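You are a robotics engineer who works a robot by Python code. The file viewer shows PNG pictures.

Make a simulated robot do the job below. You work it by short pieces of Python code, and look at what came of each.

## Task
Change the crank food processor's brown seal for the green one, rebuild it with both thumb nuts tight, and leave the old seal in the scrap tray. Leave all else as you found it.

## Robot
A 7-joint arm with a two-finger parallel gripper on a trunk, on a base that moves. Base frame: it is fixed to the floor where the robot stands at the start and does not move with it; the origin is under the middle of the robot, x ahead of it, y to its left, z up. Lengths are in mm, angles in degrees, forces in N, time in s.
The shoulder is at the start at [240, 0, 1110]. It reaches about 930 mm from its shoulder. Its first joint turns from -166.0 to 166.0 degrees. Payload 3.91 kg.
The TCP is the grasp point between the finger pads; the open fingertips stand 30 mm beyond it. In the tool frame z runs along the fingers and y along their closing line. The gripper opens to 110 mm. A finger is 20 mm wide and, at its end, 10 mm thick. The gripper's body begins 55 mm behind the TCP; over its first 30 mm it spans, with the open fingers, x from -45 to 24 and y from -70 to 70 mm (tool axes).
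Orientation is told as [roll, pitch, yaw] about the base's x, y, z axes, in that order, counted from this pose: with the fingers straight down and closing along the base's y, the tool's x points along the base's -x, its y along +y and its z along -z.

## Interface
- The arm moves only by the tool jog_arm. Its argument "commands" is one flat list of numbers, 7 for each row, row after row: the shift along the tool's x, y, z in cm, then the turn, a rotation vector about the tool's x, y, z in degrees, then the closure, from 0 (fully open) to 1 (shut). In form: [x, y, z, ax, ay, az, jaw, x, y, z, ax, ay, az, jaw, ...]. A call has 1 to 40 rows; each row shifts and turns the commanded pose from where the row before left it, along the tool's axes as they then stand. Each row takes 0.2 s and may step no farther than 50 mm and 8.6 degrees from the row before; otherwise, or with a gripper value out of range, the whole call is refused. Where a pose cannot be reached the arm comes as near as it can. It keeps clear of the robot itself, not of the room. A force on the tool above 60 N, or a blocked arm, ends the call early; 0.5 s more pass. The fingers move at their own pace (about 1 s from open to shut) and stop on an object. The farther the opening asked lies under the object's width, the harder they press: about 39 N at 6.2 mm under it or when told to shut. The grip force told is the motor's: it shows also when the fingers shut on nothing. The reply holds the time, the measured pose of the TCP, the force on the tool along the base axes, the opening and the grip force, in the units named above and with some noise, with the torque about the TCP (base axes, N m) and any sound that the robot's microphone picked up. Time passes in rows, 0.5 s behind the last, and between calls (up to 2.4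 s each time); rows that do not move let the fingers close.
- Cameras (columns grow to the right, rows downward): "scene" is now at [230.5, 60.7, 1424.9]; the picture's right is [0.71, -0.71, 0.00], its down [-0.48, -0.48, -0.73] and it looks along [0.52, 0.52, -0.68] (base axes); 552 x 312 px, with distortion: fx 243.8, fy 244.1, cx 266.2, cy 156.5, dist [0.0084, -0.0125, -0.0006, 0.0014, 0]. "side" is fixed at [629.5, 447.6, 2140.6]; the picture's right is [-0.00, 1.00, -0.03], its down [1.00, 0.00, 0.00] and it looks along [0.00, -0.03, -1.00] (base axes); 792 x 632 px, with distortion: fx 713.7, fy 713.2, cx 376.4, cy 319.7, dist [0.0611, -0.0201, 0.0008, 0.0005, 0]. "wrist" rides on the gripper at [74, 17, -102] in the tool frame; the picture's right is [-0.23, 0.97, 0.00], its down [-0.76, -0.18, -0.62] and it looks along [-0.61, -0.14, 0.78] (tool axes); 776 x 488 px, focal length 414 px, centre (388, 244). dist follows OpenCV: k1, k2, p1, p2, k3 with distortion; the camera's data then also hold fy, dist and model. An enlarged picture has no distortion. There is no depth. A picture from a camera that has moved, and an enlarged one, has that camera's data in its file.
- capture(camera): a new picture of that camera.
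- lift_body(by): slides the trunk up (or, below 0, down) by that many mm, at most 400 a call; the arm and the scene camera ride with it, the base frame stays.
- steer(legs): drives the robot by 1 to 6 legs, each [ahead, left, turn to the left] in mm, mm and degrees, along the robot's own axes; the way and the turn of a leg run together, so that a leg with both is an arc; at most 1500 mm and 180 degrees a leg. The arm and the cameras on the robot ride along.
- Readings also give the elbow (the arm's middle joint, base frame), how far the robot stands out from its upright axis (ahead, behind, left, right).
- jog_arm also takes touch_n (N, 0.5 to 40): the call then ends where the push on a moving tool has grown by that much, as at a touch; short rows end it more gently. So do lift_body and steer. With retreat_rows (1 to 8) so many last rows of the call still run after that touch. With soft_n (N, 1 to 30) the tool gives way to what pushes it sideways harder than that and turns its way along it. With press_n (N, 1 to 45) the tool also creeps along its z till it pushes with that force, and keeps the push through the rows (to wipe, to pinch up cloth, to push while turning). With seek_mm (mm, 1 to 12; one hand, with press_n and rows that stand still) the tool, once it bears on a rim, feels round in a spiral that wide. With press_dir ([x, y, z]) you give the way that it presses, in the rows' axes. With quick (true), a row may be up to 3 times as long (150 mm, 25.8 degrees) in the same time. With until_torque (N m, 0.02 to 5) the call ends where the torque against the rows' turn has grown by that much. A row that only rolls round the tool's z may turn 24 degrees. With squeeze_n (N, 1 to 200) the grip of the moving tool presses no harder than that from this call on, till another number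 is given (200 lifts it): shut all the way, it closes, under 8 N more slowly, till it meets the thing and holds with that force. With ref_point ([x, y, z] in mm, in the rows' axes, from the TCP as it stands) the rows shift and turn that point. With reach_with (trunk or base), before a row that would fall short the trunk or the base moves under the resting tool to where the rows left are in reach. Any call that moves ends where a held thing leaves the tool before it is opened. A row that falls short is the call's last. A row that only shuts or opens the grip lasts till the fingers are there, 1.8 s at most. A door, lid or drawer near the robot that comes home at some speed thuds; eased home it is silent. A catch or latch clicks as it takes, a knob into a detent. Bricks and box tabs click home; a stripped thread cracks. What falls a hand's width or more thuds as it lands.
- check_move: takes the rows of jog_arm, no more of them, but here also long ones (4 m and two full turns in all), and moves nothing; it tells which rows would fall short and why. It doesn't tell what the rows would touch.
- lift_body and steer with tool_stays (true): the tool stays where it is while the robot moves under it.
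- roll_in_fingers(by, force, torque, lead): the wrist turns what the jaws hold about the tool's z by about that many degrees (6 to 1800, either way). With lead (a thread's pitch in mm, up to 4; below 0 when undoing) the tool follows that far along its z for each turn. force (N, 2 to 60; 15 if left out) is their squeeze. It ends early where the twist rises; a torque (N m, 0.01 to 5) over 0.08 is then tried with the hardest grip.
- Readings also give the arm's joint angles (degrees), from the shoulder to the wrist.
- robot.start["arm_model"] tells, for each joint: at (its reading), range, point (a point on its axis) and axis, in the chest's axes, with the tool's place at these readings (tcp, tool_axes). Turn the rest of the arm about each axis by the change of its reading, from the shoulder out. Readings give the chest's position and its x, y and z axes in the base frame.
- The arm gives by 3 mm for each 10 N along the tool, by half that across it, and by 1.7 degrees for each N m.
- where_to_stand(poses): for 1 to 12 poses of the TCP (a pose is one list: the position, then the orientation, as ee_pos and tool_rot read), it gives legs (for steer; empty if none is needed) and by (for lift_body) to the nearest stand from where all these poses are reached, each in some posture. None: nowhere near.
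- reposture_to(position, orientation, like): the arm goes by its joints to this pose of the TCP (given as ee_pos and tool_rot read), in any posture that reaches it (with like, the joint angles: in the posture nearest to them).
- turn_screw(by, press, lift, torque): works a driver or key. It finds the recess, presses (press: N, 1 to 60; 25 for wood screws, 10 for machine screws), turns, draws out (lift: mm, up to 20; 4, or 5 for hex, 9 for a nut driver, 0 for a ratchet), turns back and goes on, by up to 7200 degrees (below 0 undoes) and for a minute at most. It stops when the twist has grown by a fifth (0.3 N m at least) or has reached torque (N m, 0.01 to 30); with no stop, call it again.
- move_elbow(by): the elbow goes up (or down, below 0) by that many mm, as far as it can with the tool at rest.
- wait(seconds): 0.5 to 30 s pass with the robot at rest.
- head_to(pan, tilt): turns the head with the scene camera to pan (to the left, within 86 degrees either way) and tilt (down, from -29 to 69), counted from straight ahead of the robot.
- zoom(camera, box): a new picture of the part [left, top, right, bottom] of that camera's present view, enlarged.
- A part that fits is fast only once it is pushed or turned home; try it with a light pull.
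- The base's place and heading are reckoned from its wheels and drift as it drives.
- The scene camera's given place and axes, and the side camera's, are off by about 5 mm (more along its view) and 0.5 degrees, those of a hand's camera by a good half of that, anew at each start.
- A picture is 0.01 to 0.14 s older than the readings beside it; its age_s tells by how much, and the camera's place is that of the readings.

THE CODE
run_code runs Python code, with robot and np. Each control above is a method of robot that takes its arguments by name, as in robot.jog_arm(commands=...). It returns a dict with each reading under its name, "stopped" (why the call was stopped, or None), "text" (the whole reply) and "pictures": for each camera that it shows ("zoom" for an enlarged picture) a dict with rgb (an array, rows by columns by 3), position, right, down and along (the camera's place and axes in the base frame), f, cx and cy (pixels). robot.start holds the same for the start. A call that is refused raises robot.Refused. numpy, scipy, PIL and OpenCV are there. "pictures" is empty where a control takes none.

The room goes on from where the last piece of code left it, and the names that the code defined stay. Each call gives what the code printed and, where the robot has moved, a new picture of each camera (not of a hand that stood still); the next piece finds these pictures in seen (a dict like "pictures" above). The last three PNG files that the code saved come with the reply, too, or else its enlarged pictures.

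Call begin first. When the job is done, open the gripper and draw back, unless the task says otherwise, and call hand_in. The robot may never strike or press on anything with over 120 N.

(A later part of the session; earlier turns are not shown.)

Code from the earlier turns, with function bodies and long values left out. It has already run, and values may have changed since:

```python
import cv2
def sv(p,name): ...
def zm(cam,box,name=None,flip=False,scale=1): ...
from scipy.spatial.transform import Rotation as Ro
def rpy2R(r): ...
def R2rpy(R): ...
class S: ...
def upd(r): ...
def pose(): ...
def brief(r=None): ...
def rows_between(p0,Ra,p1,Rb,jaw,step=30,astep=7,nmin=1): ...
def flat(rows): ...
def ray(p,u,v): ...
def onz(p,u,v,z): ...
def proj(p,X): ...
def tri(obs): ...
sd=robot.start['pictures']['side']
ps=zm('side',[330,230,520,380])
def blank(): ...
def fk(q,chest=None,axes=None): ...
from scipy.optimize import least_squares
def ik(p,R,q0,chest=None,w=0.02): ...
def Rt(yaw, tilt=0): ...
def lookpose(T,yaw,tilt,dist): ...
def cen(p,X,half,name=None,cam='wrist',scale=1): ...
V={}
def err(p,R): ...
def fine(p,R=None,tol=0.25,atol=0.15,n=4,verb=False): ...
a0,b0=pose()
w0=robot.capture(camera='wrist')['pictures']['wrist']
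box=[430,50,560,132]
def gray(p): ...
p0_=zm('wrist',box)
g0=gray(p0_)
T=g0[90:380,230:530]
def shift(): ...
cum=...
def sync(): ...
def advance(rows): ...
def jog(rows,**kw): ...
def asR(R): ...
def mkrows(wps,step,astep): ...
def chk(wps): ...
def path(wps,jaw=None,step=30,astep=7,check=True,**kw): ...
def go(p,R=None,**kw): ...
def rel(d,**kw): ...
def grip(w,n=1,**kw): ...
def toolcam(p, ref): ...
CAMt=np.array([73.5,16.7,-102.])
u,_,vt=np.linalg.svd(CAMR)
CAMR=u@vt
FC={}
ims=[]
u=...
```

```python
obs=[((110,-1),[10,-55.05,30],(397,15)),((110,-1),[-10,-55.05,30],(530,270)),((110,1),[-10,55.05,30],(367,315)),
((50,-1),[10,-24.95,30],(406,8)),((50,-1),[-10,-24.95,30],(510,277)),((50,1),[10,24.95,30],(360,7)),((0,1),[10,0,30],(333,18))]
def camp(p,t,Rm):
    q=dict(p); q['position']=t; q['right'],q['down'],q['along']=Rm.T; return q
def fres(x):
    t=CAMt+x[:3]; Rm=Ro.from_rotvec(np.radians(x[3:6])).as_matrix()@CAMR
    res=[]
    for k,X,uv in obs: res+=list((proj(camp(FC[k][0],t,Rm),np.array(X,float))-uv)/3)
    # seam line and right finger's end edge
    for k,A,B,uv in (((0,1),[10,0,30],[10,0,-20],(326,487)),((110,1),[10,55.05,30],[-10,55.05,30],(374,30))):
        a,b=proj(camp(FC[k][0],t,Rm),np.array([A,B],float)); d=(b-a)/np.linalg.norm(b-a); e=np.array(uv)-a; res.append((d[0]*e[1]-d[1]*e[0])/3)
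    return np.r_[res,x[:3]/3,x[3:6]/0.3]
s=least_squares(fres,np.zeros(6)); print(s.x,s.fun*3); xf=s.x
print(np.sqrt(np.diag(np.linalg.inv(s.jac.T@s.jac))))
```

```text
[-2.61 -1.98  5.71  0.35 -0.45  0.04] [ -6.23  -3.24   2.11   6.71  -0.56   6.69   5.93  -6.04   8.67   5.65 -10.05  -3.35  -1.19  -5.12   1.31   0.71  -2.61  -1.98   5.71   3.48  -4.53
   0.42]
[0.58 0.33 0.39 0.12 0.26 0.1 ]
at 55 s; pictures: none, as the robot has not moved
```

```python
CAMt0,CAMR0=CAMt.copy(),CAMR.copy()
CAMt=CAMt0+xf[:3]; CAMR=Ro.from_rotvec(np.radians(xf[3:6])).as_matrix()@CAMR0
def est(p=None):
    # blend of commanded pose, TCP reading and camera place
    a,b=pose(); P=[a];Rr=[b]
    if p is not None:
        Rc=np.array([p['right'],p['down'],p['along']]).T@CAMR0.T; P.append(np.array(p['position'])-b@CAMt0); Rr.append(Rc)
    return np.mean(P,0),Ro.from_matrix(np.array(Rr)).mean().as_matrix()
def wcam(p):
    a,b=est(p); q=camp(p,a+b@CAMt,b@CAMR); q['tp'],q['tR']=a,b; q['cp'],q['cR']=S.cp.copy(),S.cR.copy(); return q
def wfull(): return wcam(robot.capture(camera='wrist')['pictures']['wrist'])
def wz(X,half=65,w=None):
    w=w or wfull(); return wcam(cen(w,X,half))
NB=onz(ps,668,405,1028.5); NA=onz(ps,125,251,1028.5); HX=onz(ps,394,329,1018); print(NA,NB,HX)
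CAL=[]
for yaw,z in ((0,1115),(40,1115),(-45,1115),(-90,1115),(-135,1115),(-180,1115),(-220,1115),(-200,1190),(-140,1190),(-80,1190),(-20,1190),(30,1190)):
    R=Rt(yaw); p=np.array([NB[0],NB[1],z])-R[:,0]*(-10 if z<1150 else -50)
    try:
        cy=R2rpy(S.cR)[2]; cy=cy-360 if cy>90 else cy
        path([((S.cp+p)/2,Rt((cy+yaw)/2)),(p,R)])
    except RuntimeError as e: print(yaw,e); continue
    jog([[0]*7]*2); w=wfull(); CAL.append([wz(X,65,w) for X in (NB,HX)]); print(yaw,w['tp']-S.cp,S.last['joint angles'])
def montage(items,half=70,cols=6):
    T=[]
    for p,X in items:
        u,v=proj(p,X); u,v=int(round(u)),int(round(v)); im=cv2.copyMakeBorder(p['rgb'],400,400,400,400,cv2.BORDER_CONSTANT)
        c=im[max(v+400-half,0):v+400+half,max(u+400-half,0):u+400+half]
        if c.shape[:2]!=(2*half,2*half): c=np.zeros((2*half,2*half,3),np.uint8)
        T.append(c)
    while len(T)%cols: T.append(T[0]*0)
    return np.vstack([np.hstack(T[i:i+cols]) for i in range(0,len(T),cols)])
sv(montage([(c[0],NB) for c in CAL],120,6),'a.png')
```

```text
[ 587.46  384.75 1028.5 ] [ 644.31  586.73 1028.5 ] [ 616.22  485.46 1018.  ]
0 [-0.07  0.65  0.54] [19.9, 107.1, -70.2, 107.5, -67.4, 102.4, -86.1]
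40 [-0.29 -0.94  0.16] [20.8, 106.1, -69.7, 108.0, -67.7, 103.0, -126.6]
-45 [-0.13  0.24 -0.05] [20.8, 113.1, -74.8, 106.2, -63.3, 96.5, -44.3]
-90 [ 0.29  0.24 -0.14] [20.1, 113.0, -75.5, 104.7, -63.8, 96.7, -0.4]
-135 [ 0.46 -0.12 -1.6 ] [20.4, 113.0, -75.6, 103.9, -64.1, 97.0, 43.5]
-180 [-0.86 -0.43  0.01] [21.5, 112.9, -75.3, 104.1, -63.8, 97.3, 87.8]
-220 [-1.05 -0.43  0.54] [22.4, 111.9, -74.2, 105.6, -64.5, 98.0, 128.5]
-200 [ 0.81 -0.33 -0.55] [20.1, 113.9, -69.1, 91.6, -63.8, 107.9, 100.7]
-140 [ 0.93 -0.04 -0.44] [10.7, 110.9, -67.9, 87.3, -68.6, 111.2, 45.2]
-80 [ 1.53 -0.13  0.74] [8.5, 110.4, -65.7, 92.8, -66.8, 111.3, -6.4]
-20 [-0.87  0.11  1.09] [14.0, 110.7, -61.9, 102.3, -61.9, 110.4, -60.7]
30 [-0.53  0.47 -0.07] [20.8, 109.3, -59.3, 106.8, -60.4, 111.0, -112.3]
at 87 s; pictures: scene, wrist, side, a.png
```

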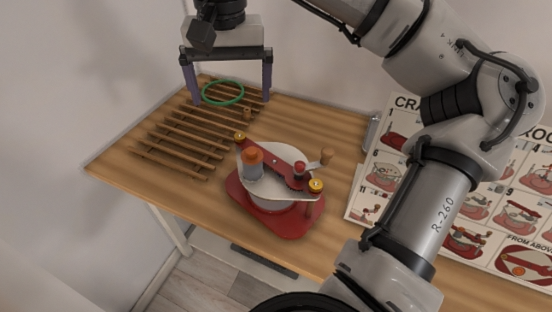

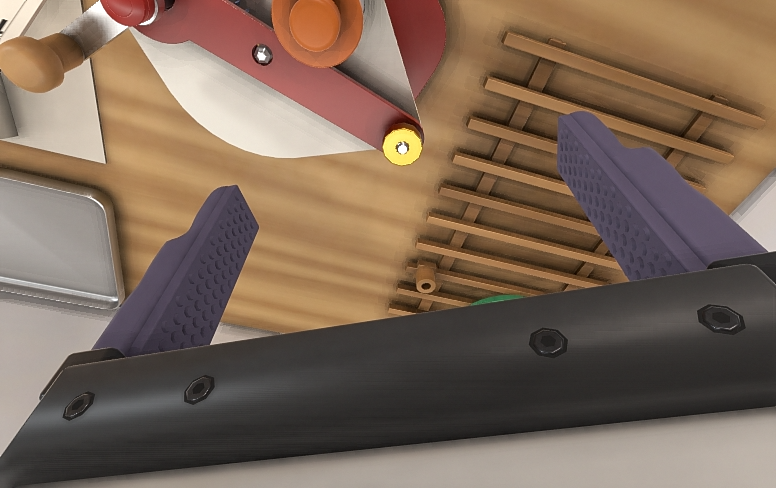

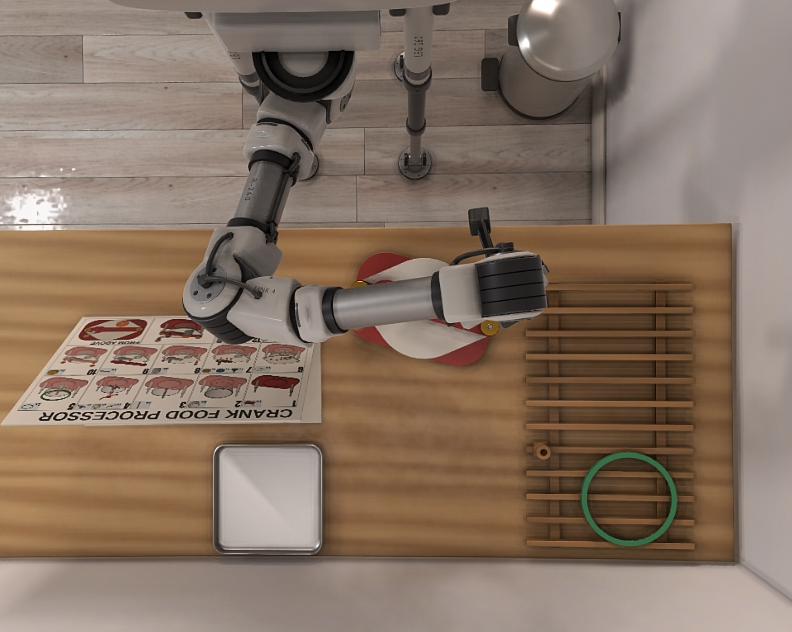

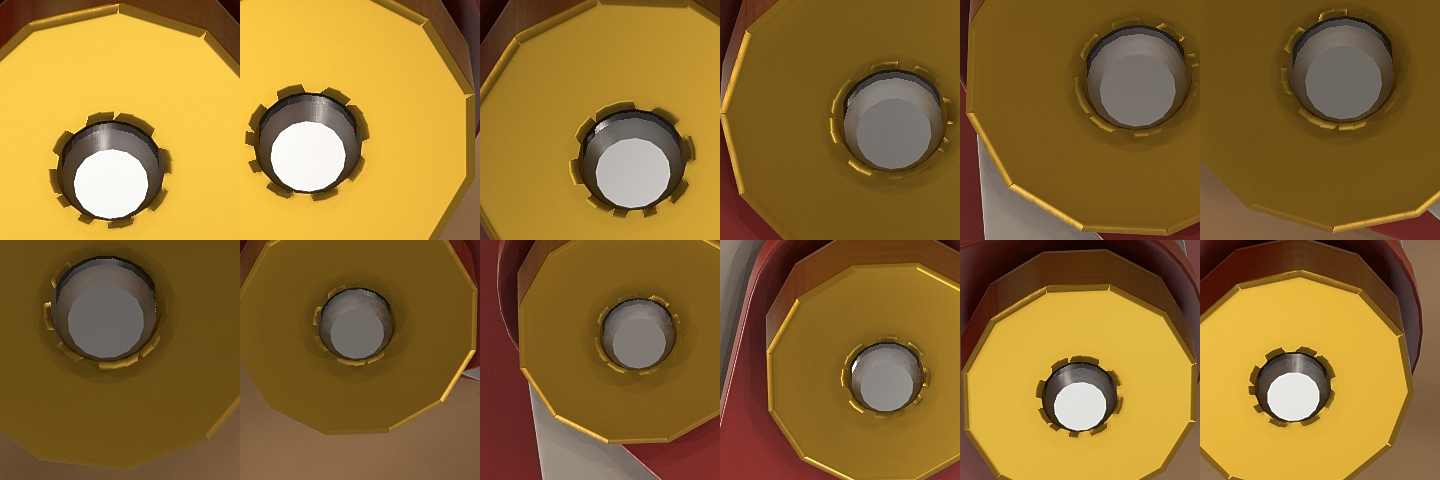

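```python
clk=[(111,184),(69,156),(152,173),(174,134),(178,89),(143,85),(106,81),(117,89),(159,101),(166,145),(120,166),(92,157)]
UV=[np.round(proj(c[0],NB))+np.array(k)-120 for c,k in zip(CAL,clk)]
def cres(x,verb=False):
    t=CAMt0+x[:3]; Rm=Ro.from_rotvec(np.radians(x[3:6])).as_matrix()@CAMR0; X=x[6:9]; hx,tz=x[9],x[10]
    res=[]
    for k,P,uv in obs:
        P=np.array([P[0]/10*hx,P[1],tz]); res+=list((proj(camp(FC[k][0],t,Rm),P)-uv)/3)
    for k,A,B,uv in (((0,1),[hx,0,30],[hx,0,-20],(326,487)),((110,1),[10,55.05,tz],[-10,55.05,tz],(374,30))):
        a,b=proj(camp(FC[k][0],t,Rm),np.array([A,B],float)); d=(b-a)/np.linalg.norm(b-a); e=np.array(uv)-a; res.append((d[0]*e[1]-d[1]*e[0])/3)
    if verb: print(np.array(res)*3)
    for c,uv in zip(CAL,UV):
        p=c[0]; tp=(2*p['tp']+p['cp'])/3; q=camp(p,tp+p['tR']@t,p['tR']@Rm); e=(proj(q,X)-uv)*np.linalg.norm(X-q['position'])/p['f']; res+=list(e/0.5)
        if verb: print(e,end='')
    return np.r_[res,x[:3]/3,x[3:6]/0.3,(hx-10)/0.7,(tz-30)/1.5]
s=least_squares(cres,np.r_[xf,NB,10,30]); print(s.x); cres(s.x,True); print('\n',np.sqrt(np.diag(np.linalg.inv(s.jac.T@s.jac))))
```

```text
[  -3.48   -1.98    4.31    0.37   -0.13    0.01  648.4   584.59 1030.49    9.58   28.86]
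[-4.47  0.44 -2.47  0.57  0.93 -0.09  7.46 -1.82  5.49 -0.62 -8.97  1.84  0.13 -0.44  1.31  1.68]
[-0.16 -0.29][0.12 0.11][-0.16  0.01][0.36 0.45][-0.31  0.45][-0.32 -0.76][-0.48 -0.21][ 0.17 -0.15][-0.16  0.35][-0.33  0.15][0.44 0.05][ 0.26 -0.16]
 [0.37 0.21 1.36 0.07 0.16 0.09 0.15 0.15 1.53 0.08 1.34]
at 87 s; pictures: none, as the robot has not moved
```

```python
xc=s.x.copy()
CAMt=CAMt0+xc[:3]+[0,0,0.7]; CAMR=Ro.from_rotvec(np.radians(xc[3:6])).as_matrix()@CAMR0
NB=xc[6:9]-[0,0,0.7]; NA=NB+(onz(ps,125,251,NB[2])-onz(ps,668,405,NB[2])); C=(NA+NB)/2; print(NA,NB,C,np.linalg.norm(NA-NB))
q0=S.last['joint angles']
for yaw in (30,0,-30,-60,-90,-120,-150,-180,-210):
    for tilt in (25,35):
        p,R=lookpose([C[0],C[1],1010],yaw,tilt,300)
        qq=np.array(q0); qq[6]=-86-yaw
        q,e=ik(p,R,qq); print(yaw,tilt,p.round(),q.round(),round(e,1),fk(q)[2][3].round())
```

```text
[ 591.62  382.84 1029.79] [ 648.4   584.59 1029.79] [ 620.01  483.72 1029.79] 209.59208889864243
30 25 [ 467.  429. 1087.] [  57.  111.  -44.  147.  -54.   89. -109.] 49.1 [ 490.   63. 1264.]
30 35 [ 458.  423. 1058.] [  68.  124.  -47.  147.  -50.   75. -119.] 90.4 [ 421.   67. 1332.]
0 25 [ 460.  513. 1087.] [ 24. 118. -56. 147. -66. 100. -51.] 5.3 [ 586.  224. 1295.]
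0 35 [ 449.  513. 1058.] [ 13. 124. -66. 147. -69. 101. -41.] 30.0 [ 580.  289. 1324.]
-30 25 [ 496.  589. 1087.] [  7. 119. -74. 129. -68. 106. -26.] 0.0 [ 601.  319. 1295.]
-30 35 [ 487.  594. 1058.] [ -2. 120. -82. 131. -73. 110. -19.] 0.0 [ 599.  369. 1293.]
-60 25 [ 565.  637. 1087.] [ -1. 113. -82. 108. -70. 115. -10.] 0.0 [ 618.  363. 1256.]
-60 35 [ 560.  646. 1058.] [ -8. 117. -93. 106. -70. 115.  -9.] 0.0 [ 603.  404. 1271.]
-90 25 [ 649.  643. 1087.] [ -2. 114. -91.  88. -66. 115.  -0.] 0.0 [ 616.  370. 1258.]
-90 35 [ 649.  654. 1058.] [ -11.  118. -105.   83.  -62.  115.   -3.] 0.0 [ 600.  416. 1271.]
-120 25 [ 725.  608. 1087.] [  1. 114. -97.  73. -60. 115.  12.] 0.0 [ 620.  353. 1255.]
-120 35 [ 730.  617. 1058.] [ -10.  118. -119.   64.  -49.  115.    4.] 0.0 [ 604.  411. 1266.]
-150 25 [ 773.  538. 1087.] [ 10. 112. -96.  68. -55. 115.  30.] 0.0 [ 627.  297. 1240.]
-150 35 [ 782.  544. 1058.] [  -1.  117. -122.   57.  -39.  115.   19.] 0.1 [ 619.  359. 1256.]
-180 25 [ 780.  455. 1087.] [ 26. 104. -83.  75. -57. 115.  58.] 0.0 [ 619.  201. 1201.]
-180 35 [ 791.  455. 1058.] [ 21. 107. -97.  66. -46. 115.  50.] 0.0 [ 625.  230. 1211.]
-210 25 [ 744.  379. 1087.] [ 42.  91. -67.  91. -61. 115.  91.] 0.0 [ 579.  105. 1131.]
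-210 35 [ 753.  373. 1058.] [ 42.  88. -71.  85. -56. 115.  87.] 0.0 [ 581.  107. 1112.]
at 87 s; pictures: none, as the robot has not moved
```

```python
def cyaw():
    y=np.degrees(np.arctan2(-S.cR[0,1],S.cR[1,1])); return y-360 if y>90 else y
def show(p,name,scale=1.0,flip=True,marks=None):
    im=p['rgb'].copy()
    if flip: im=np.ascontiguousarray(im[::-1,::-1])
    if scale!=1: im=cv2.resize(im,None,fx=scale,fy=scale,interpolation=cv2.INTER_CUBIC)
    p['_s'],p['_f']=scale,flip; sv(im,name)
def px(p,u,v):  # shown picture -> raw
    s=p.get('_s',1); u=(u+.5)/s-.5; v=(v+.5)/s-.5; H,W=p['rgb'].shape[:2]
    return (p,W-1-u,H-1-v) if p.get('_f') else (p,u,v)
p,R=lookpose([C[0],C[1],1010],-25,35,310); print(p)
path([([520,610,1130],Rt(-25,20)),(p,R)],step=20,astep=5); brief()
w=wfull(); V['l']=wz([C[0],C[1],1005],170,w); show(V['l'],'a.png',2)
```

```text
[ 469.61  587.43 1060.91]
t 90.8 pos [469.0, 588.9, 1059.8] rot [0.4, -34.7, -25.7] F [0.0, 0.0, 0.8] M [0.0, 0.04, -0.02] w 109.6 ff 0.0 stop None
   >> joints allow a turn about the tool's z of: [190.0, -150.0]
at 91 s; pictures: scene, wrist, side, a.png
```

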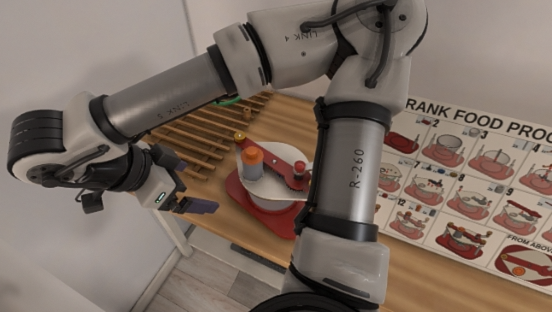

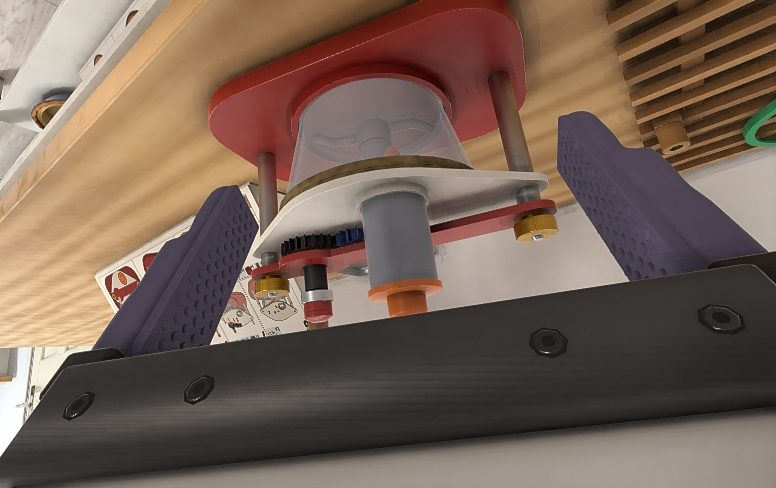

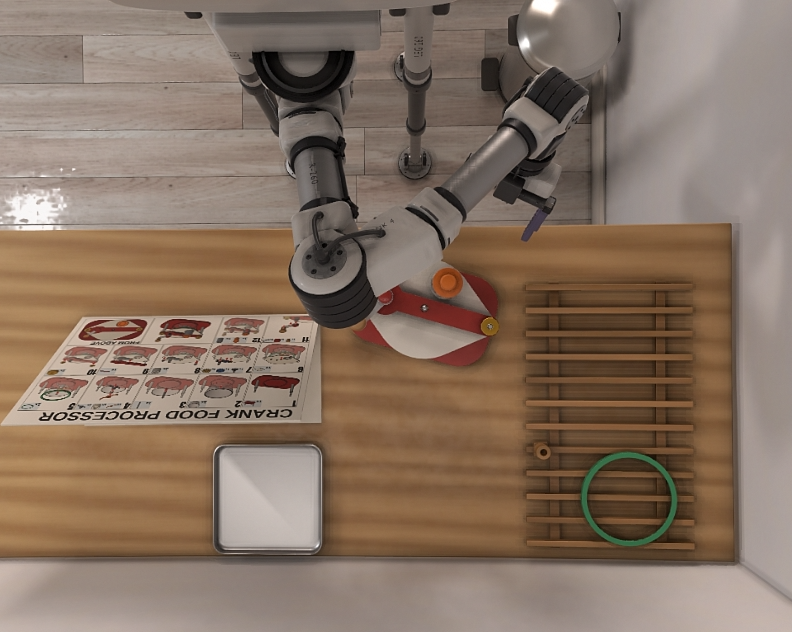

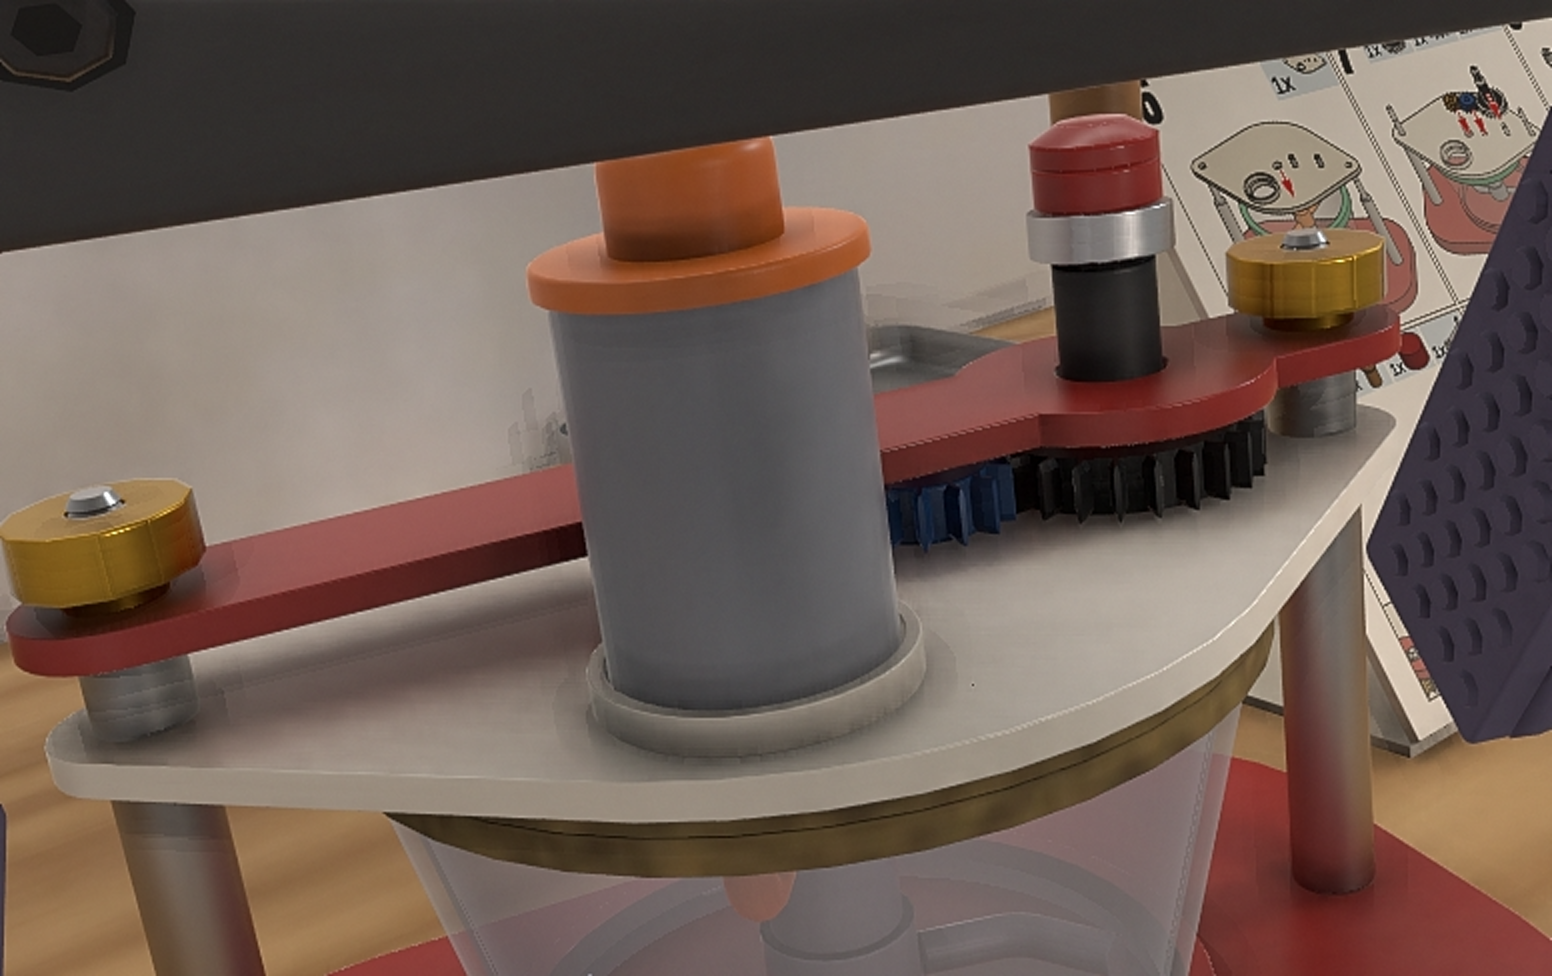

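```python
def cyl(o,ax,r):
    a,d=ray(*o); f=a[:2]-np.array(ax[:2]); A=d[:2]@d[:2];B=2*f@d[:2];Cc=f@f-r*r; D=B*B-4*A*Cc
    t=(-B-np.sqrt(max(D,0)))/(2*A); return a+t*d
def side_r(o,ax):
    a,d=ray(*o); n=np.array([-d[1],d[0]])/np.linalg.norm(d[:2]); return (a[:2]-np.array(ax[:2]))@n
U=(NB-NA);U[2]=0;U/=np.linalg.norm(U); Vv=np.array([-U[1],U[0],0])   # Vv points to the robot side
def L(u,v,z): return np.array([C[0],C[1],0])+U*u+Vv*v+[0,0,z]
def toL(X): d=np.array(X)-C; return np.array([d@U,d@Vv,X[2]])
soff=NB-onz(ps,668,405,NB[2])
def sideL(u,v,z,p=None): return toL(onz(p or ps,u,v,z)+soff)
p=V['l']
print('yaw of U',np.degrees(np.arctan2(U[1],U[0])))
print('cap',sideL(229,279,1052),'boss',sideL(236,283,1015),'pusher',sideL(492,222,1065),'knob',sideL(115,388,1073),'hex',sideL(394,329,1016))
for n,uv,ax,r in (('nut top',(105,538),NB,13.7),('nut bot',(110,607),NB,13.7),('collar bot',(115,618),NB,8),('bridge top',(120,640),NB,15),('bridge bot',(120,671),NB,15),('spacer bot',(143,742),NB,8),('lid top',(140,772),NB,15),('lid bot',(140,801),NB,15),
  ('lidtop mid',(820,772),C,80),('lidbot mid',(820,812),C,80),('seal bot',(820,871),C,78)):
    print(n,cyl(px(p,*uv),ax,r))
print('spacer r',side_r(px(p,82,690),NB),side_r(px(p,192,680),NB),'post r',side_r(px(p,130,870),NB),side_r(px(p,240,870),NB))
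D=L(-62,0,0)
print('shaft',side_r(px(p,1056,330),D),side_r(px(p,1160,320),D),'hub',side_r(px(p,1028,235),D),side_r(px(p,1173,225),D),'cap',side_r(px(p,1031,175),D),side_r(px(p,1161,170),D))
for n,uv,r in (('cap top',(1093,118),0),('cap edge',(1096,152),11),('cap bot',(1098,216),11),('hub top',(1100,220),12.5),('hub bot',(1101,264),12.5),('shaft/bridge',(1112,381),9),('boss top',(1120,415),27.5),('boss bot',(1120,445),27.5),('gear top',(1121,462),28),('gear bot',(1121,520),28)): print(n,cyl(px(p,*uv),D,r))
T_=L(*sideL(492,222,1065)[:2],0)
print('tube',side_r(px(p,580,500),T_),side_r(px(p,884,480),T_),'collar',side_r(px(p,588,700),T_),side_r(px(p,924,650),T_),'flange',side_r(px(p,528,275),T_),side_r(px(p,871,240),T_))
for n,uv,r in (('flange top',(702,277),23),('flange bot',(705,310),23),('collar top',(755,718),24),('collar bot',(757,756),24)): print(n,cyl(px(p,*uv),T_,r))
print('base top at post A',cyl(px(p,1333,893),NA,8))
p,R=lookpose([C[0],C[1],1000],-175,33,310); print(p)
path([([520,610,1140],Rt(-25,20)),([640,620,1150],Rt(-100,10)),([780,480,1140],Rt(-175,20)),(p,R)],step=25,astep=6); brief()
w=wfull(); V['b']=wz(L(-45,0,1015),115,w); show(V['b'],'a.png',2)
```

```text
yaw of U 74.28126536601759
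cap [ -63.98    0.06 1052.  ] boss [ -62.08    0.12 1015.  ] pusher [  21.79   45.29 1065.  ] knob [ -92.02  -49.13 1073.  ] hex [  -0.08   -0.33 1016.  ]
nut top [ 634.84  586.55 1025.24]
nut bot [ 635.15  588.1  1015.3 ]
collar bot [ 640.63  586.49 1011.72]
bridge top [ 633.84  588.19 1010.62]
bridge bot [ 634.11  589.16 1006.13]
spacer bot [640.74 586.9  992.09]
lid top [634.35 589.85 990.45]
lid bot [634.72 590.75 986.04]
lidtop mid [553.3  527.87 991.88]
lidbot mid [553.68 528.44 986.29]
seal bot [555.92 528.18 976.77]
spacer r 6.951327010131627 -8.47303383280292 post r 6.792445797695061 -8.793523660910658
shaft 6.768799716530959 -11.016878801929293 hub 10.088990979966045 -14.27355341801482 cap 8.676393428354295 -12.918704773835199
cap top [ 601.52  422.34 1055.54]
cap edge [ 593.9   429.89 1051.48]
cap bot [ 594.17  430.31 1040.99]
hub top [ 592.94  431.16 1040.58]
hub bot [ 593.18  431.49 1033.28]
shaft/bridge [ 595.54  428.74 1012.17]
boss top [ 581.79  441.28 1011.59]
boss bot [ 582.03  441.57 1006.56]
gear top [ 581.71  441.97 1003.83]
gear bot [582.18 442.52 993.92]
tube 20.25388853056004 -21.47642955449134 collar 23.821105049072695 -24.262923793368916 flange 22.046157099321782 -23.49307597093763
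flange top [ 562.65  528.88 1055.76]
flange bot [ 562.76  529.06 1051.69]
collar top [562.52 530.53 997.72]
collar bot [562.79 530.91 992.33]
base top at post A [586.47 388.97 898.99]
[ 800.23  468.92 1057.16]
t 98.0 pos [800.0, 468.6, 1055.5] rot [-0.3, -33.0, -175.4] F [-0.1, 0.5, 0.5] M [0.02, 0.04, -0.03] w 109.6 ff 0.1 stop None
   >> joints allow a turn about the tool's z of: [140.0, -210.0]
at 98 s; pictures: scene, wrist, side, a.png
```

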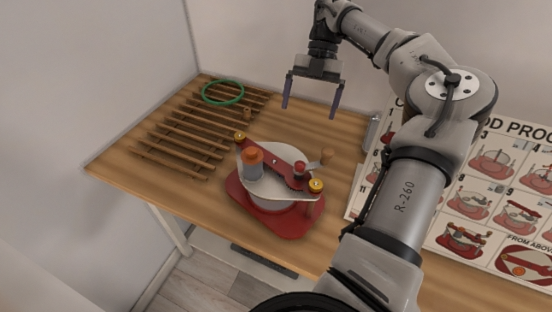

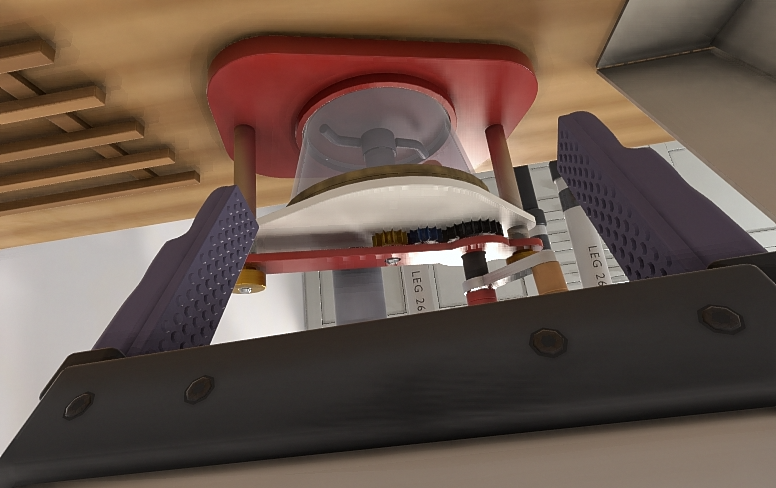

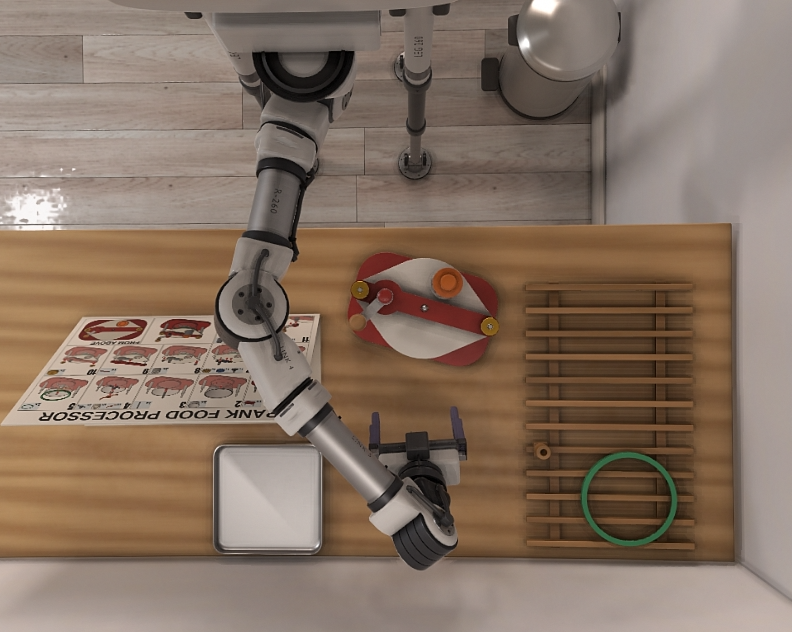

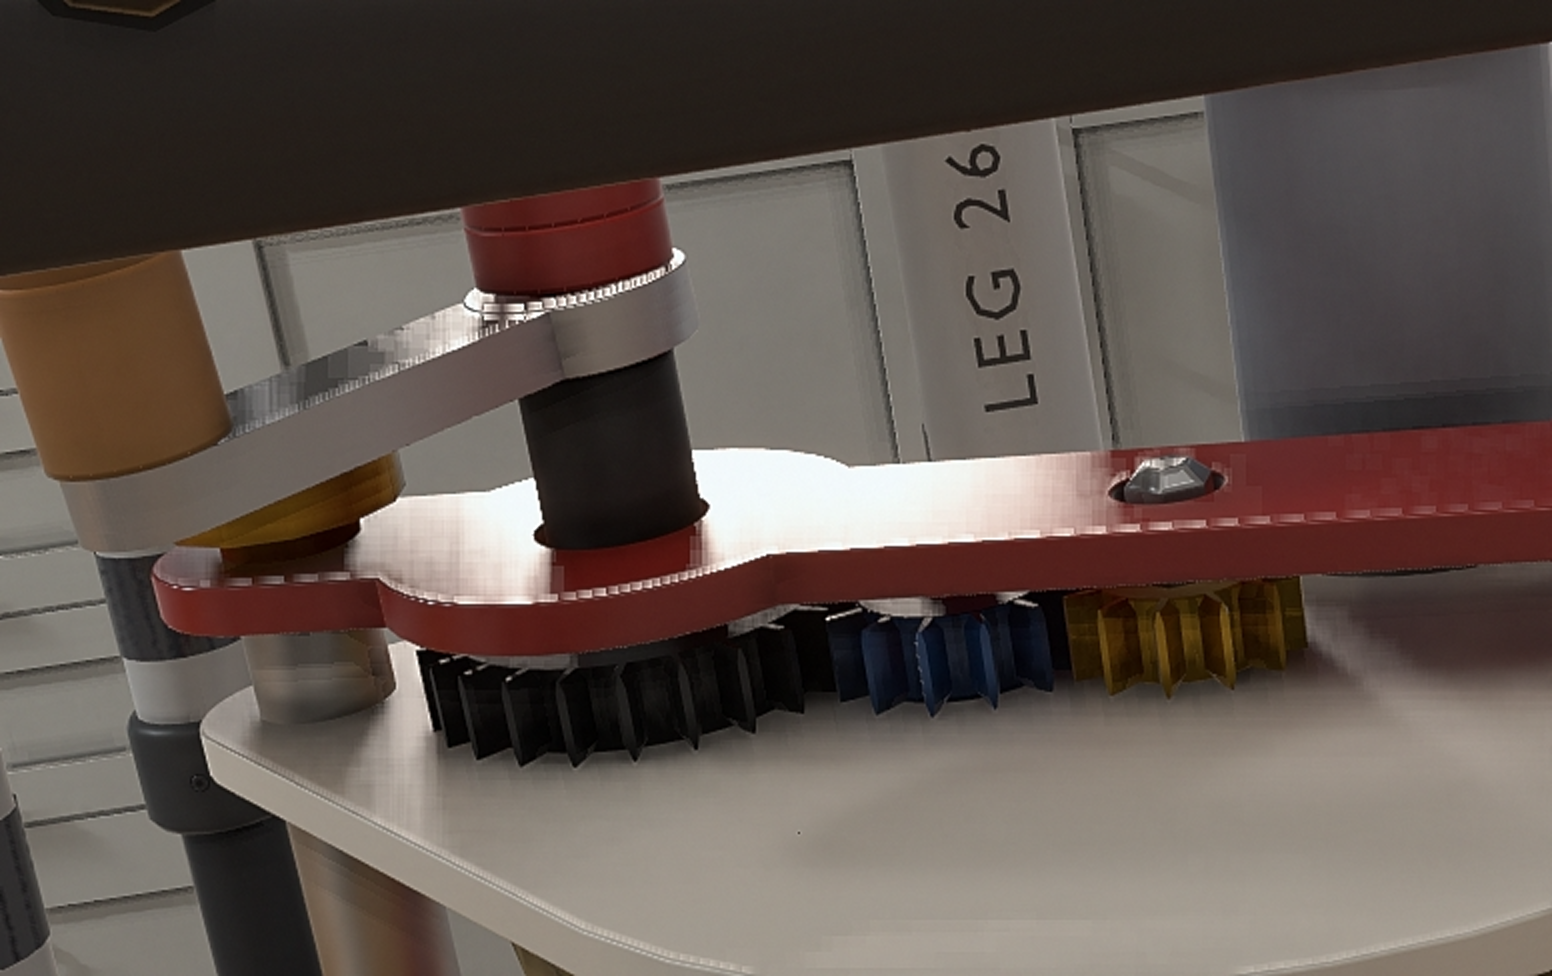

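```python
path([([780,480,1150],Rt(-175,10)),([700,640,1150],Rt(-90)),([720,680,1100],Rt(-50))],step=25,astep=6); brief()
w0=robot.start['pictures']['wrist']; w1=dict(w0); w1['position']=w0['position']+[48.8,319.6,1.7]
print('low shelf corner',tri([(w0,628,120),(w1,515,128)]))
print('foot',tri([(w0,612,93),(w1,505,101)]))
w=wfull()
g=zm('side',[560,430,700,570]); GS=onz(sd,629,498,915)+soff; print(GS)
for b in (0,60,70):
    for yaw in (-140,40,-50,130):
        sh=np.array([290+b,330]); d=(GS[:2]-sh)/np.linalg.norm(GS[:2]-sh); p=np.r_[GS[:2]-74*d,940]
        q,e=ik(p,Rt(yaw),[10,110,-80,40,-70,90,-86-yaw],chest=[190+b,330,1110]); print(b,yaw,p.round(),q.round(),round(e,1))
blank()
```

```text
t 103.7 pos [721.9, 679.6, 1100.6] rot [0.2, 0.2, -50.7] F [0.1, -0.2, 0.4] M [-0.01, -0.01, 0.0] w 109.6 ff 0.2 stop None
   >> joints allow a turn about the tool's z of: [220.0, -120.0]
low shelf corner (array([588.43, 970.63, 154.49]), [0.21, 0.21])
foot (array([547.82, 968.92,  39.51]), [0.3, 0.3])
[937.83 830.46 915.  ]
0 -140 [879. 785. 940.] [-32.  93. -94.  11. -86.  89.   3.] 14.0
0 40 [879. 785. 940.] [ -28.   93.  -90.   19.  -90.   89. -172.] 15.2
0 -50 [879. 785. 940.] [-32.  93. -94.  11. -86.  89. -87.] 14.1
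0 130 [879. 785. 940.] [ -15.  124. -147.   88. -111.   17. -172.] 143.1
60 -140 [881. 782. 940.] [-20.  95. -95.  41. -83.  90.  21.] 0.0
60 40 [881. 782. 940.] [ -20.   95.  -95.   41.  -83.   90. -159.] 0.0
60 -50 [881. 782. 940.] [-20.  95. -95.  41. -83.  90. -69.] 0.0
60 130 [881. 782. 940.] [ -15.  124. -142.   93. -107.   24. -172.] 133.1
70 -140 [882. 782. 940.] [-18.  95. -95.  46. -82.  90.  23.] 0.0
70 40 [882. 782. 940.] [ -18.   95.  -95.   46.  -82.   90. -156.] 0.0
70 -50 [882. 782. 940.] [-18.  95. -95.  46. -82.  90. -67.] 0.0
70 130 [882. 782. 940.] [ -14.  124. -139.   95. -107.   27. -172.] 131.5
at 104 s; pictures: scene, wrist, side, z.png
```

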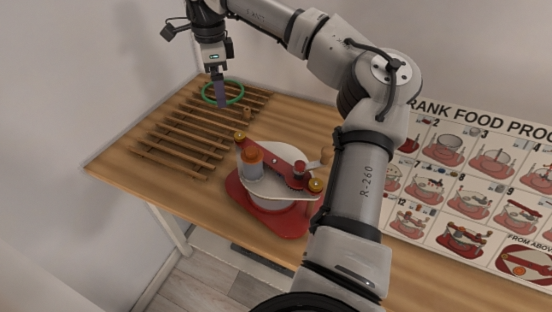

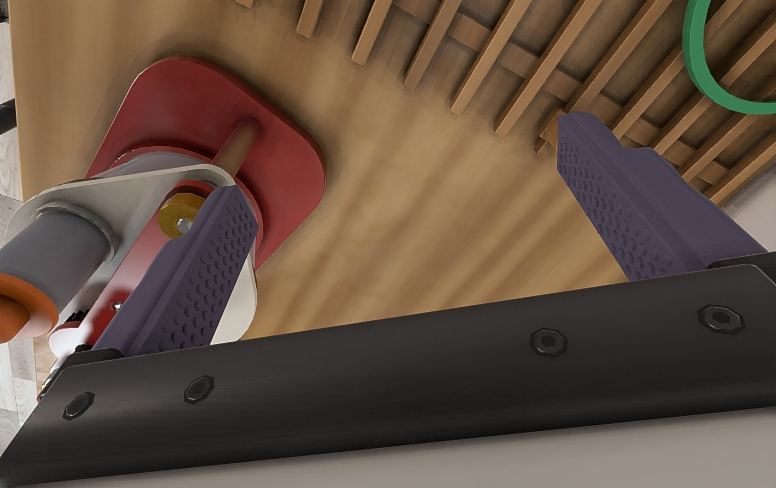

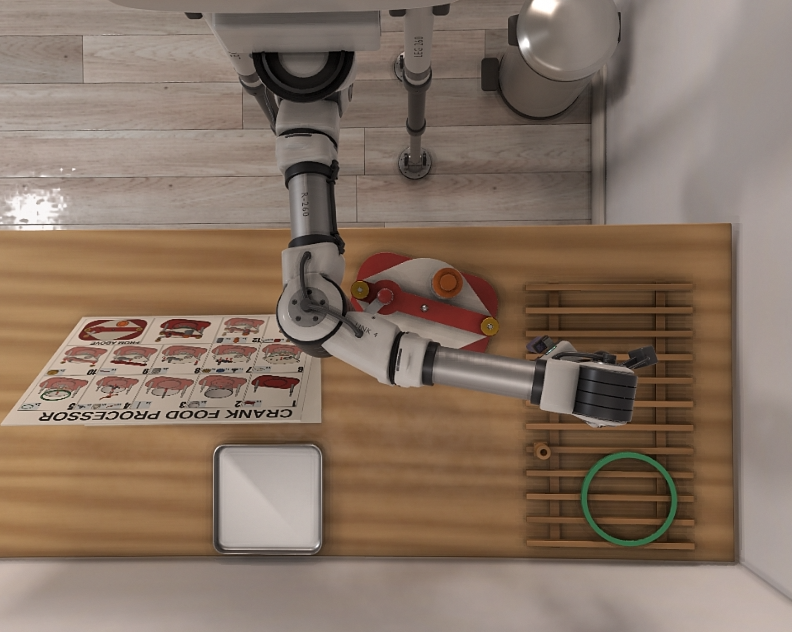

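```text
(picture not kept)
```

```python
def clear(q=None,chest=None):
    q=S.last['joint angles'] if q is None else q
    _,_,P=fk(q,chest); up=P[1]+(P[2]-P[1])/np.linalg.norm(P[2]-P[1])*350
    segs=[(P[1],up,55),(up,P[3],70),(P[3],P[4],65),(P[4],P[5],50),(P[5],P[6],55)]
    t=np.linspace(0,1,25)[:,None]; a,b=np.meshgrid(np.linspace(0,1,25),np.linspace(-112,310,25))
    card=np.c_[629+157*a.ravel(),b.ravel(),886+252*a.ravel()]
    proc=np.array([L(22,45,1073),L(-92,-49,1073),L(-62,0,1055),NA,NB])
    out=[]
    for O in (card,proc):
        out.append(round(min(np.min(np.linalg.norm((A+(B-A)*t)[:,None]-O[None],axis=2))-r for A,B,r in segs)))
    return out
def st(): brief(); print('   q',S.last['joint angles'],'elbow',S.last['elbow'],'clear card/proc',clear())
r=upd(robot.lift_body(by=50)); r=upd(robot.steer(legs=[[65,10,0]])); sync(); print(r['robot x, y, heading'],r['chest position']); st()
go([860,760,1040],Rt(-50)); st()
w=wfull(); print(proj(w,GS))
p=wz([881,782,912],150,w); show(p,'a.png',1.5,False); V['g']=p
```

```text
[117.5, 330.9, 0.2] [253.7, 330.0, 1160.0]
t 106.1 pos [786.1, 690.7, 1149.8] rot [0.1, 0.3, -50.1] F [0.2, -0.1, 0.4] M [0.01, 0.0, -0.04] w 109.6 ff 0.1 stop None
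   q [2.9, 106.7, -79.8, 80.8, -74.8, 102.1, -48.6] elbow [697.2, 345.7, 1268.5] clear card/proc [86, 123]
t 107.6 pos [858.4, 758.4, 1039.9] rot [0.0, 0.3, -50.1] F [-0.2, 1.0, -0.4] M [0.03, 0.01, 0.01] w 109.6 ff 0.1 stop None
   >> joints allow a turn about the tool's z of: [230.0, -110.0]
   q [-11.6, 97.9, -89.4, 56.5, -83.5, 94.8, -61.2] elbow [696.2, 437.4, 1209.1] clear card/proc [78, 72]
[607.09  27.42]
at 108 s; pictures: scene, wrist, side, a.png
```

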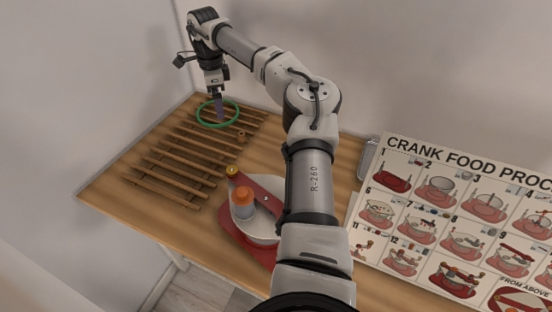

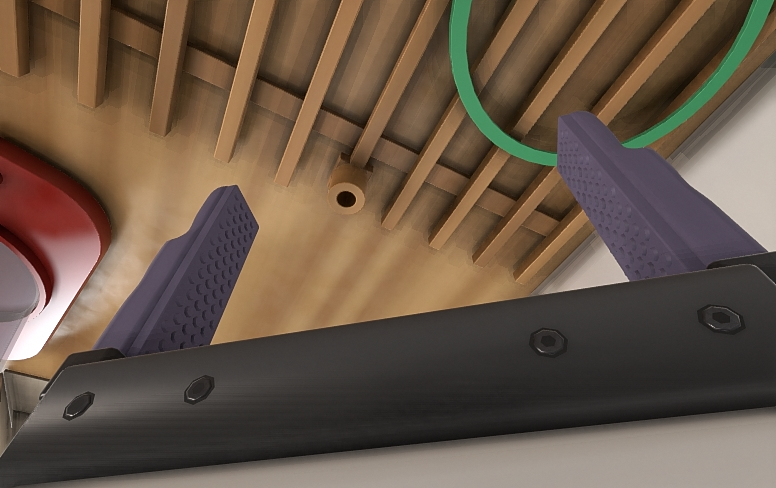

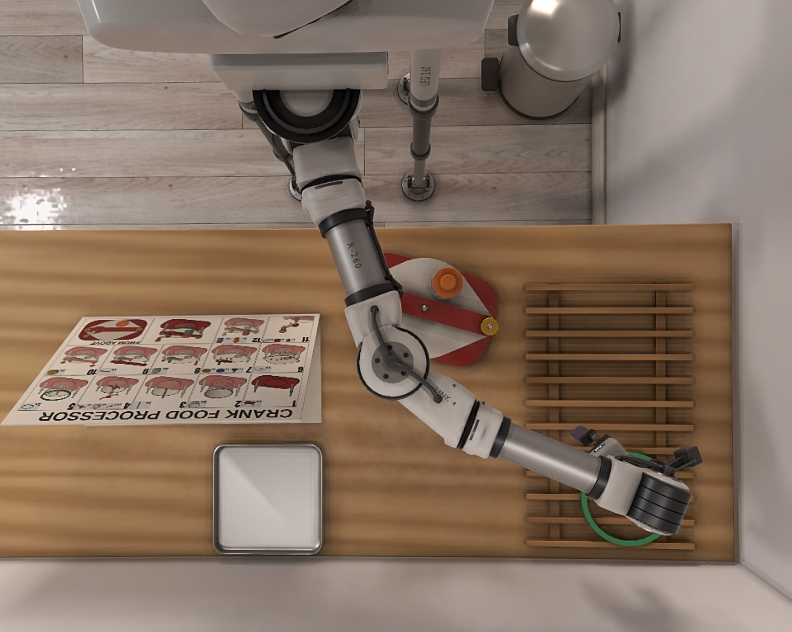

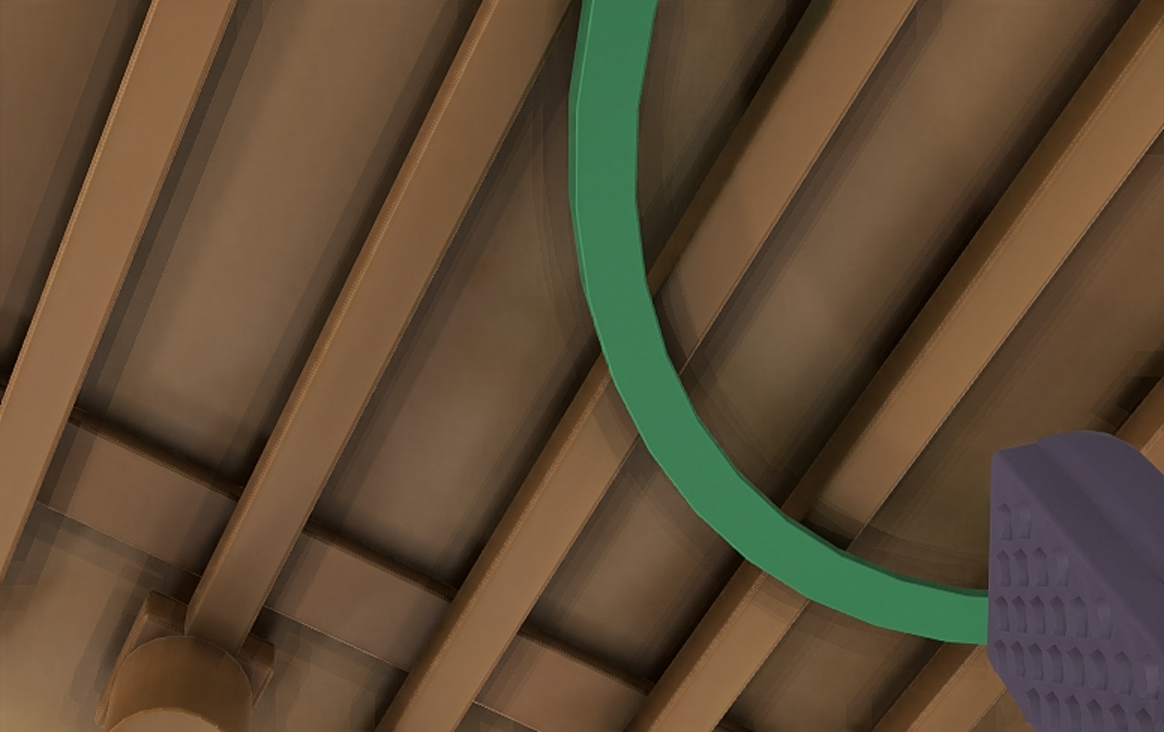

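```python
def rays(p,uv):
    d=np.outer((uv[:,0]-p['cx'])/p['f'],p['right'])+np.outer((uv[:,1]-p['cy'])/p['f'],p['down'])+p['along']; return np.array(p['position']),d
def onzs(p,uv,z):
    o,d=rays(p,uv); return o+d*((z-o[2])/d[:,2])[:,None]
def gedges(p):
    im=p['rgb'].astype(np.float32); g=(im[...,1]-im[...,0])/(im.sum(2)+30)
    g4=cv2.resize(g,None,fx=3,fy=3,interpolation=cv2.INTER_LINEAR); m=(g4>0.045).astype(np.uint8)
    cs,_=cv2.findContours(m,cv2.RETR_LIST,cv2.CHAIN_APPROX_NONE); P=np.vstack([c[:,0] for c in cs if len(c)>150]).astype(float); P=(P+.5)/3-.5
    H,W=g.shape; return P[(P[:,0]>2)&(P[:,1]>2)&(P[:,0]<W-3)&(P[:,1]<H-3)][::4]
def fitseal(views,x0,free=(0,1,2,3,4,5,6)):
    E=[gedges(p) for p in views]; x0=np.array(x0,float); free=list(free)
    def res(y):
        x=x0.copy(); x[free]=y; cx,cy,z,ro,ri,h,t=x; out=[]
        for p,e in zip(views,E):
            rho=lambda zz: np.linalg.norm(onzs(p,e,zz)[:,:2]-[cx,cy],axis=1)
            a=np.minimum(rho(z),rho(z-h))-ro; b=np.maximum(rho(z),rho(z-t))-ri
            out.append(np.where(np.abs(a)<np.abs(b),a,b))
        return np.concatenate(out)
    y=x0[free]
    for fs in (3,1,0.4): y=least_squares(res,y,loss='cauchy',f_scale=fs).x
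    x=x0.copy(); x[free]=y; return x,np.median(np.abs(res(y)))
GV=[wfull()]
for p,yaw in (([890,790,1000],-140),([890,790,1000],-50),([880,780,1000],30)):
    path([(S.cp,Rt((cyaw()+yaw)/2)),(p,Rt(yaw))]); jog([[0]*7]); GV.append(wfull()); print(clear())
gs,e=fitseal(GV,[938,830,915,79,69,9,3]); print(gs,e)
sv(np.hstack([cv2.resize(v['rgb'],None,fx=.6,fy=.6) for v in GV[1:]]),'a.png')
```

```text
[127, 75]
[125, 73]
[101, 64]
[941.01 831.64 905.56  77.71  69.3    9.04   2.58] 0.31070749149627375
at 117 s; pictures: scene, wrist, side, a.png
```

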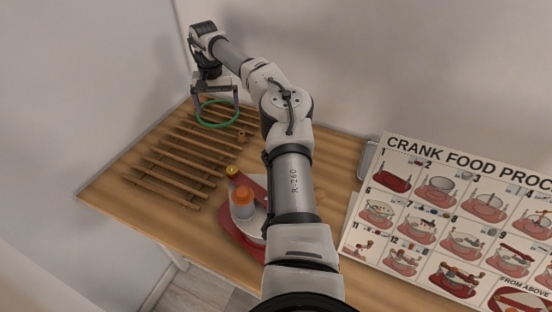

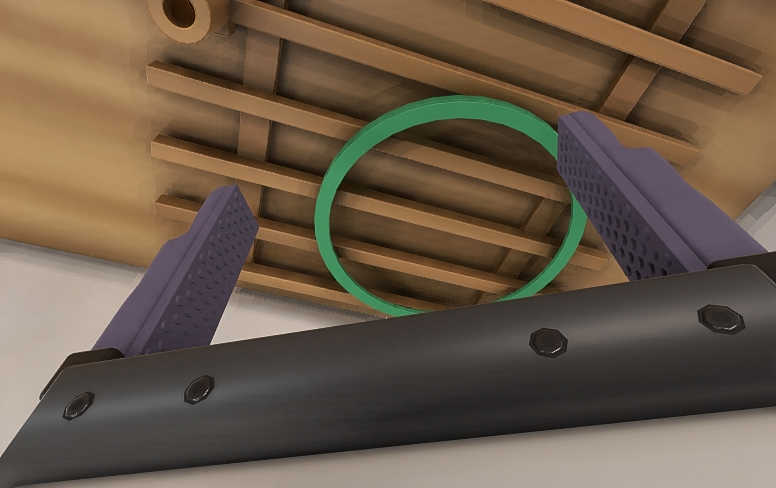

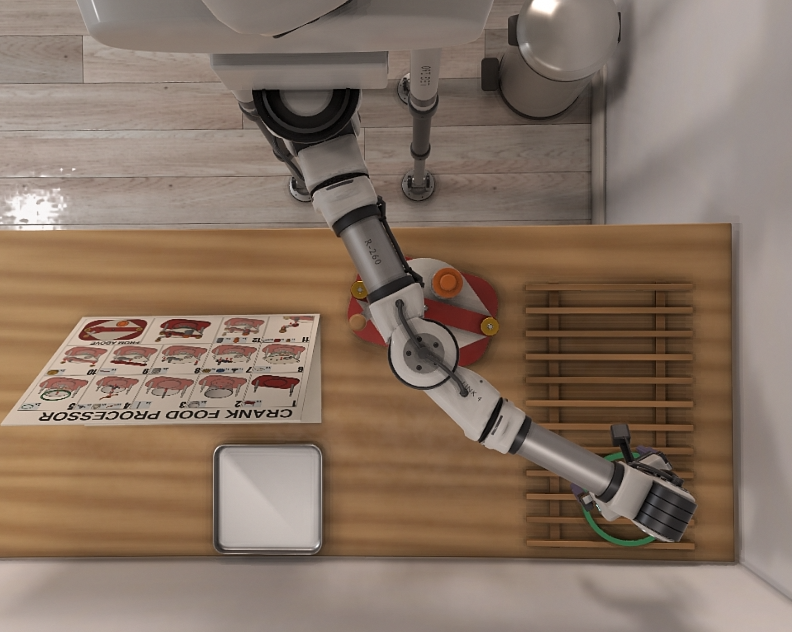

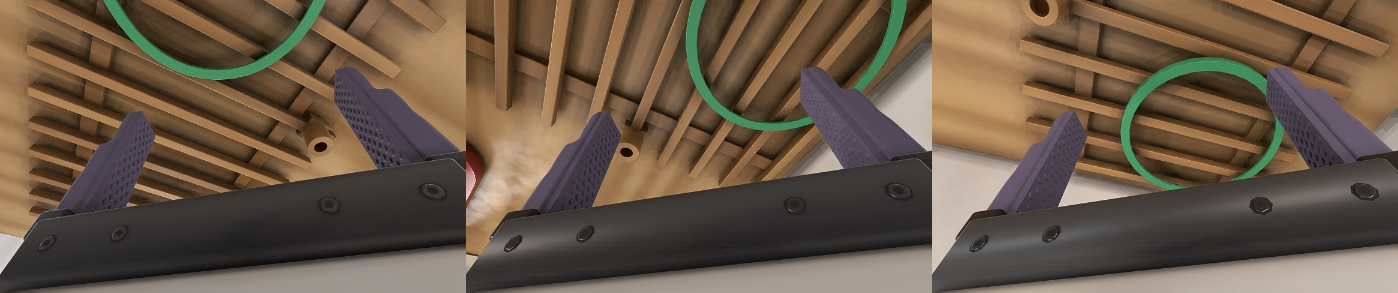

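```python
def turn(yaw,tilt=0):
    y0=cyaw(); n=int(np.ceil(abs(yaw-y0)/80)) or 1
    return path([(S.cp,Rt(y0+(yaw-y0)*(i+1)/n,tilt)) for i in range(n)])
def ydir(yaw): return np.array([-np.sin(np.radians(yaw)),np.cos(np.radians(yaw)),0])
def still(n=3): return jog([[0,0,0,0,0,0,S.jaw]]*n)
gp=np.array([gs[0],gs[1],0])-73.5*ydir(-50); print(gp)
turn(-50); grip(32)
go([gp[0],gp[1],945],Rt(-50)); 
go([gp[0],gp[1],928.5],step=5,touch_n=4); still(); st()
p=wz([gp[0],gp[1],905],90); show(p,'a.png',1,False)
```

```text
[884.71 784.39   0.  ]
t 124.3 pos [884.4, 783.1, 928.3] rot [0.1, -0.1, -50.3] F [0.0, 0.1, 0.1] M [0.01, 0.02, 0.01] w 31.3 ff 0.0 stop None
   >> mean force: [-0.2, 0.18, 0.31]
   >> joints allow a turn about the tool's z of: [240.0, -100.0]
   q [-19.6, 89.8, -95.4, 41.7, -86.3, 86.1, -68.4] elbow [676.6, 484.5, 1155.1] clear card/proc [100, 44]
at 124 s; pictures: scene, wrist, side, a.png
```

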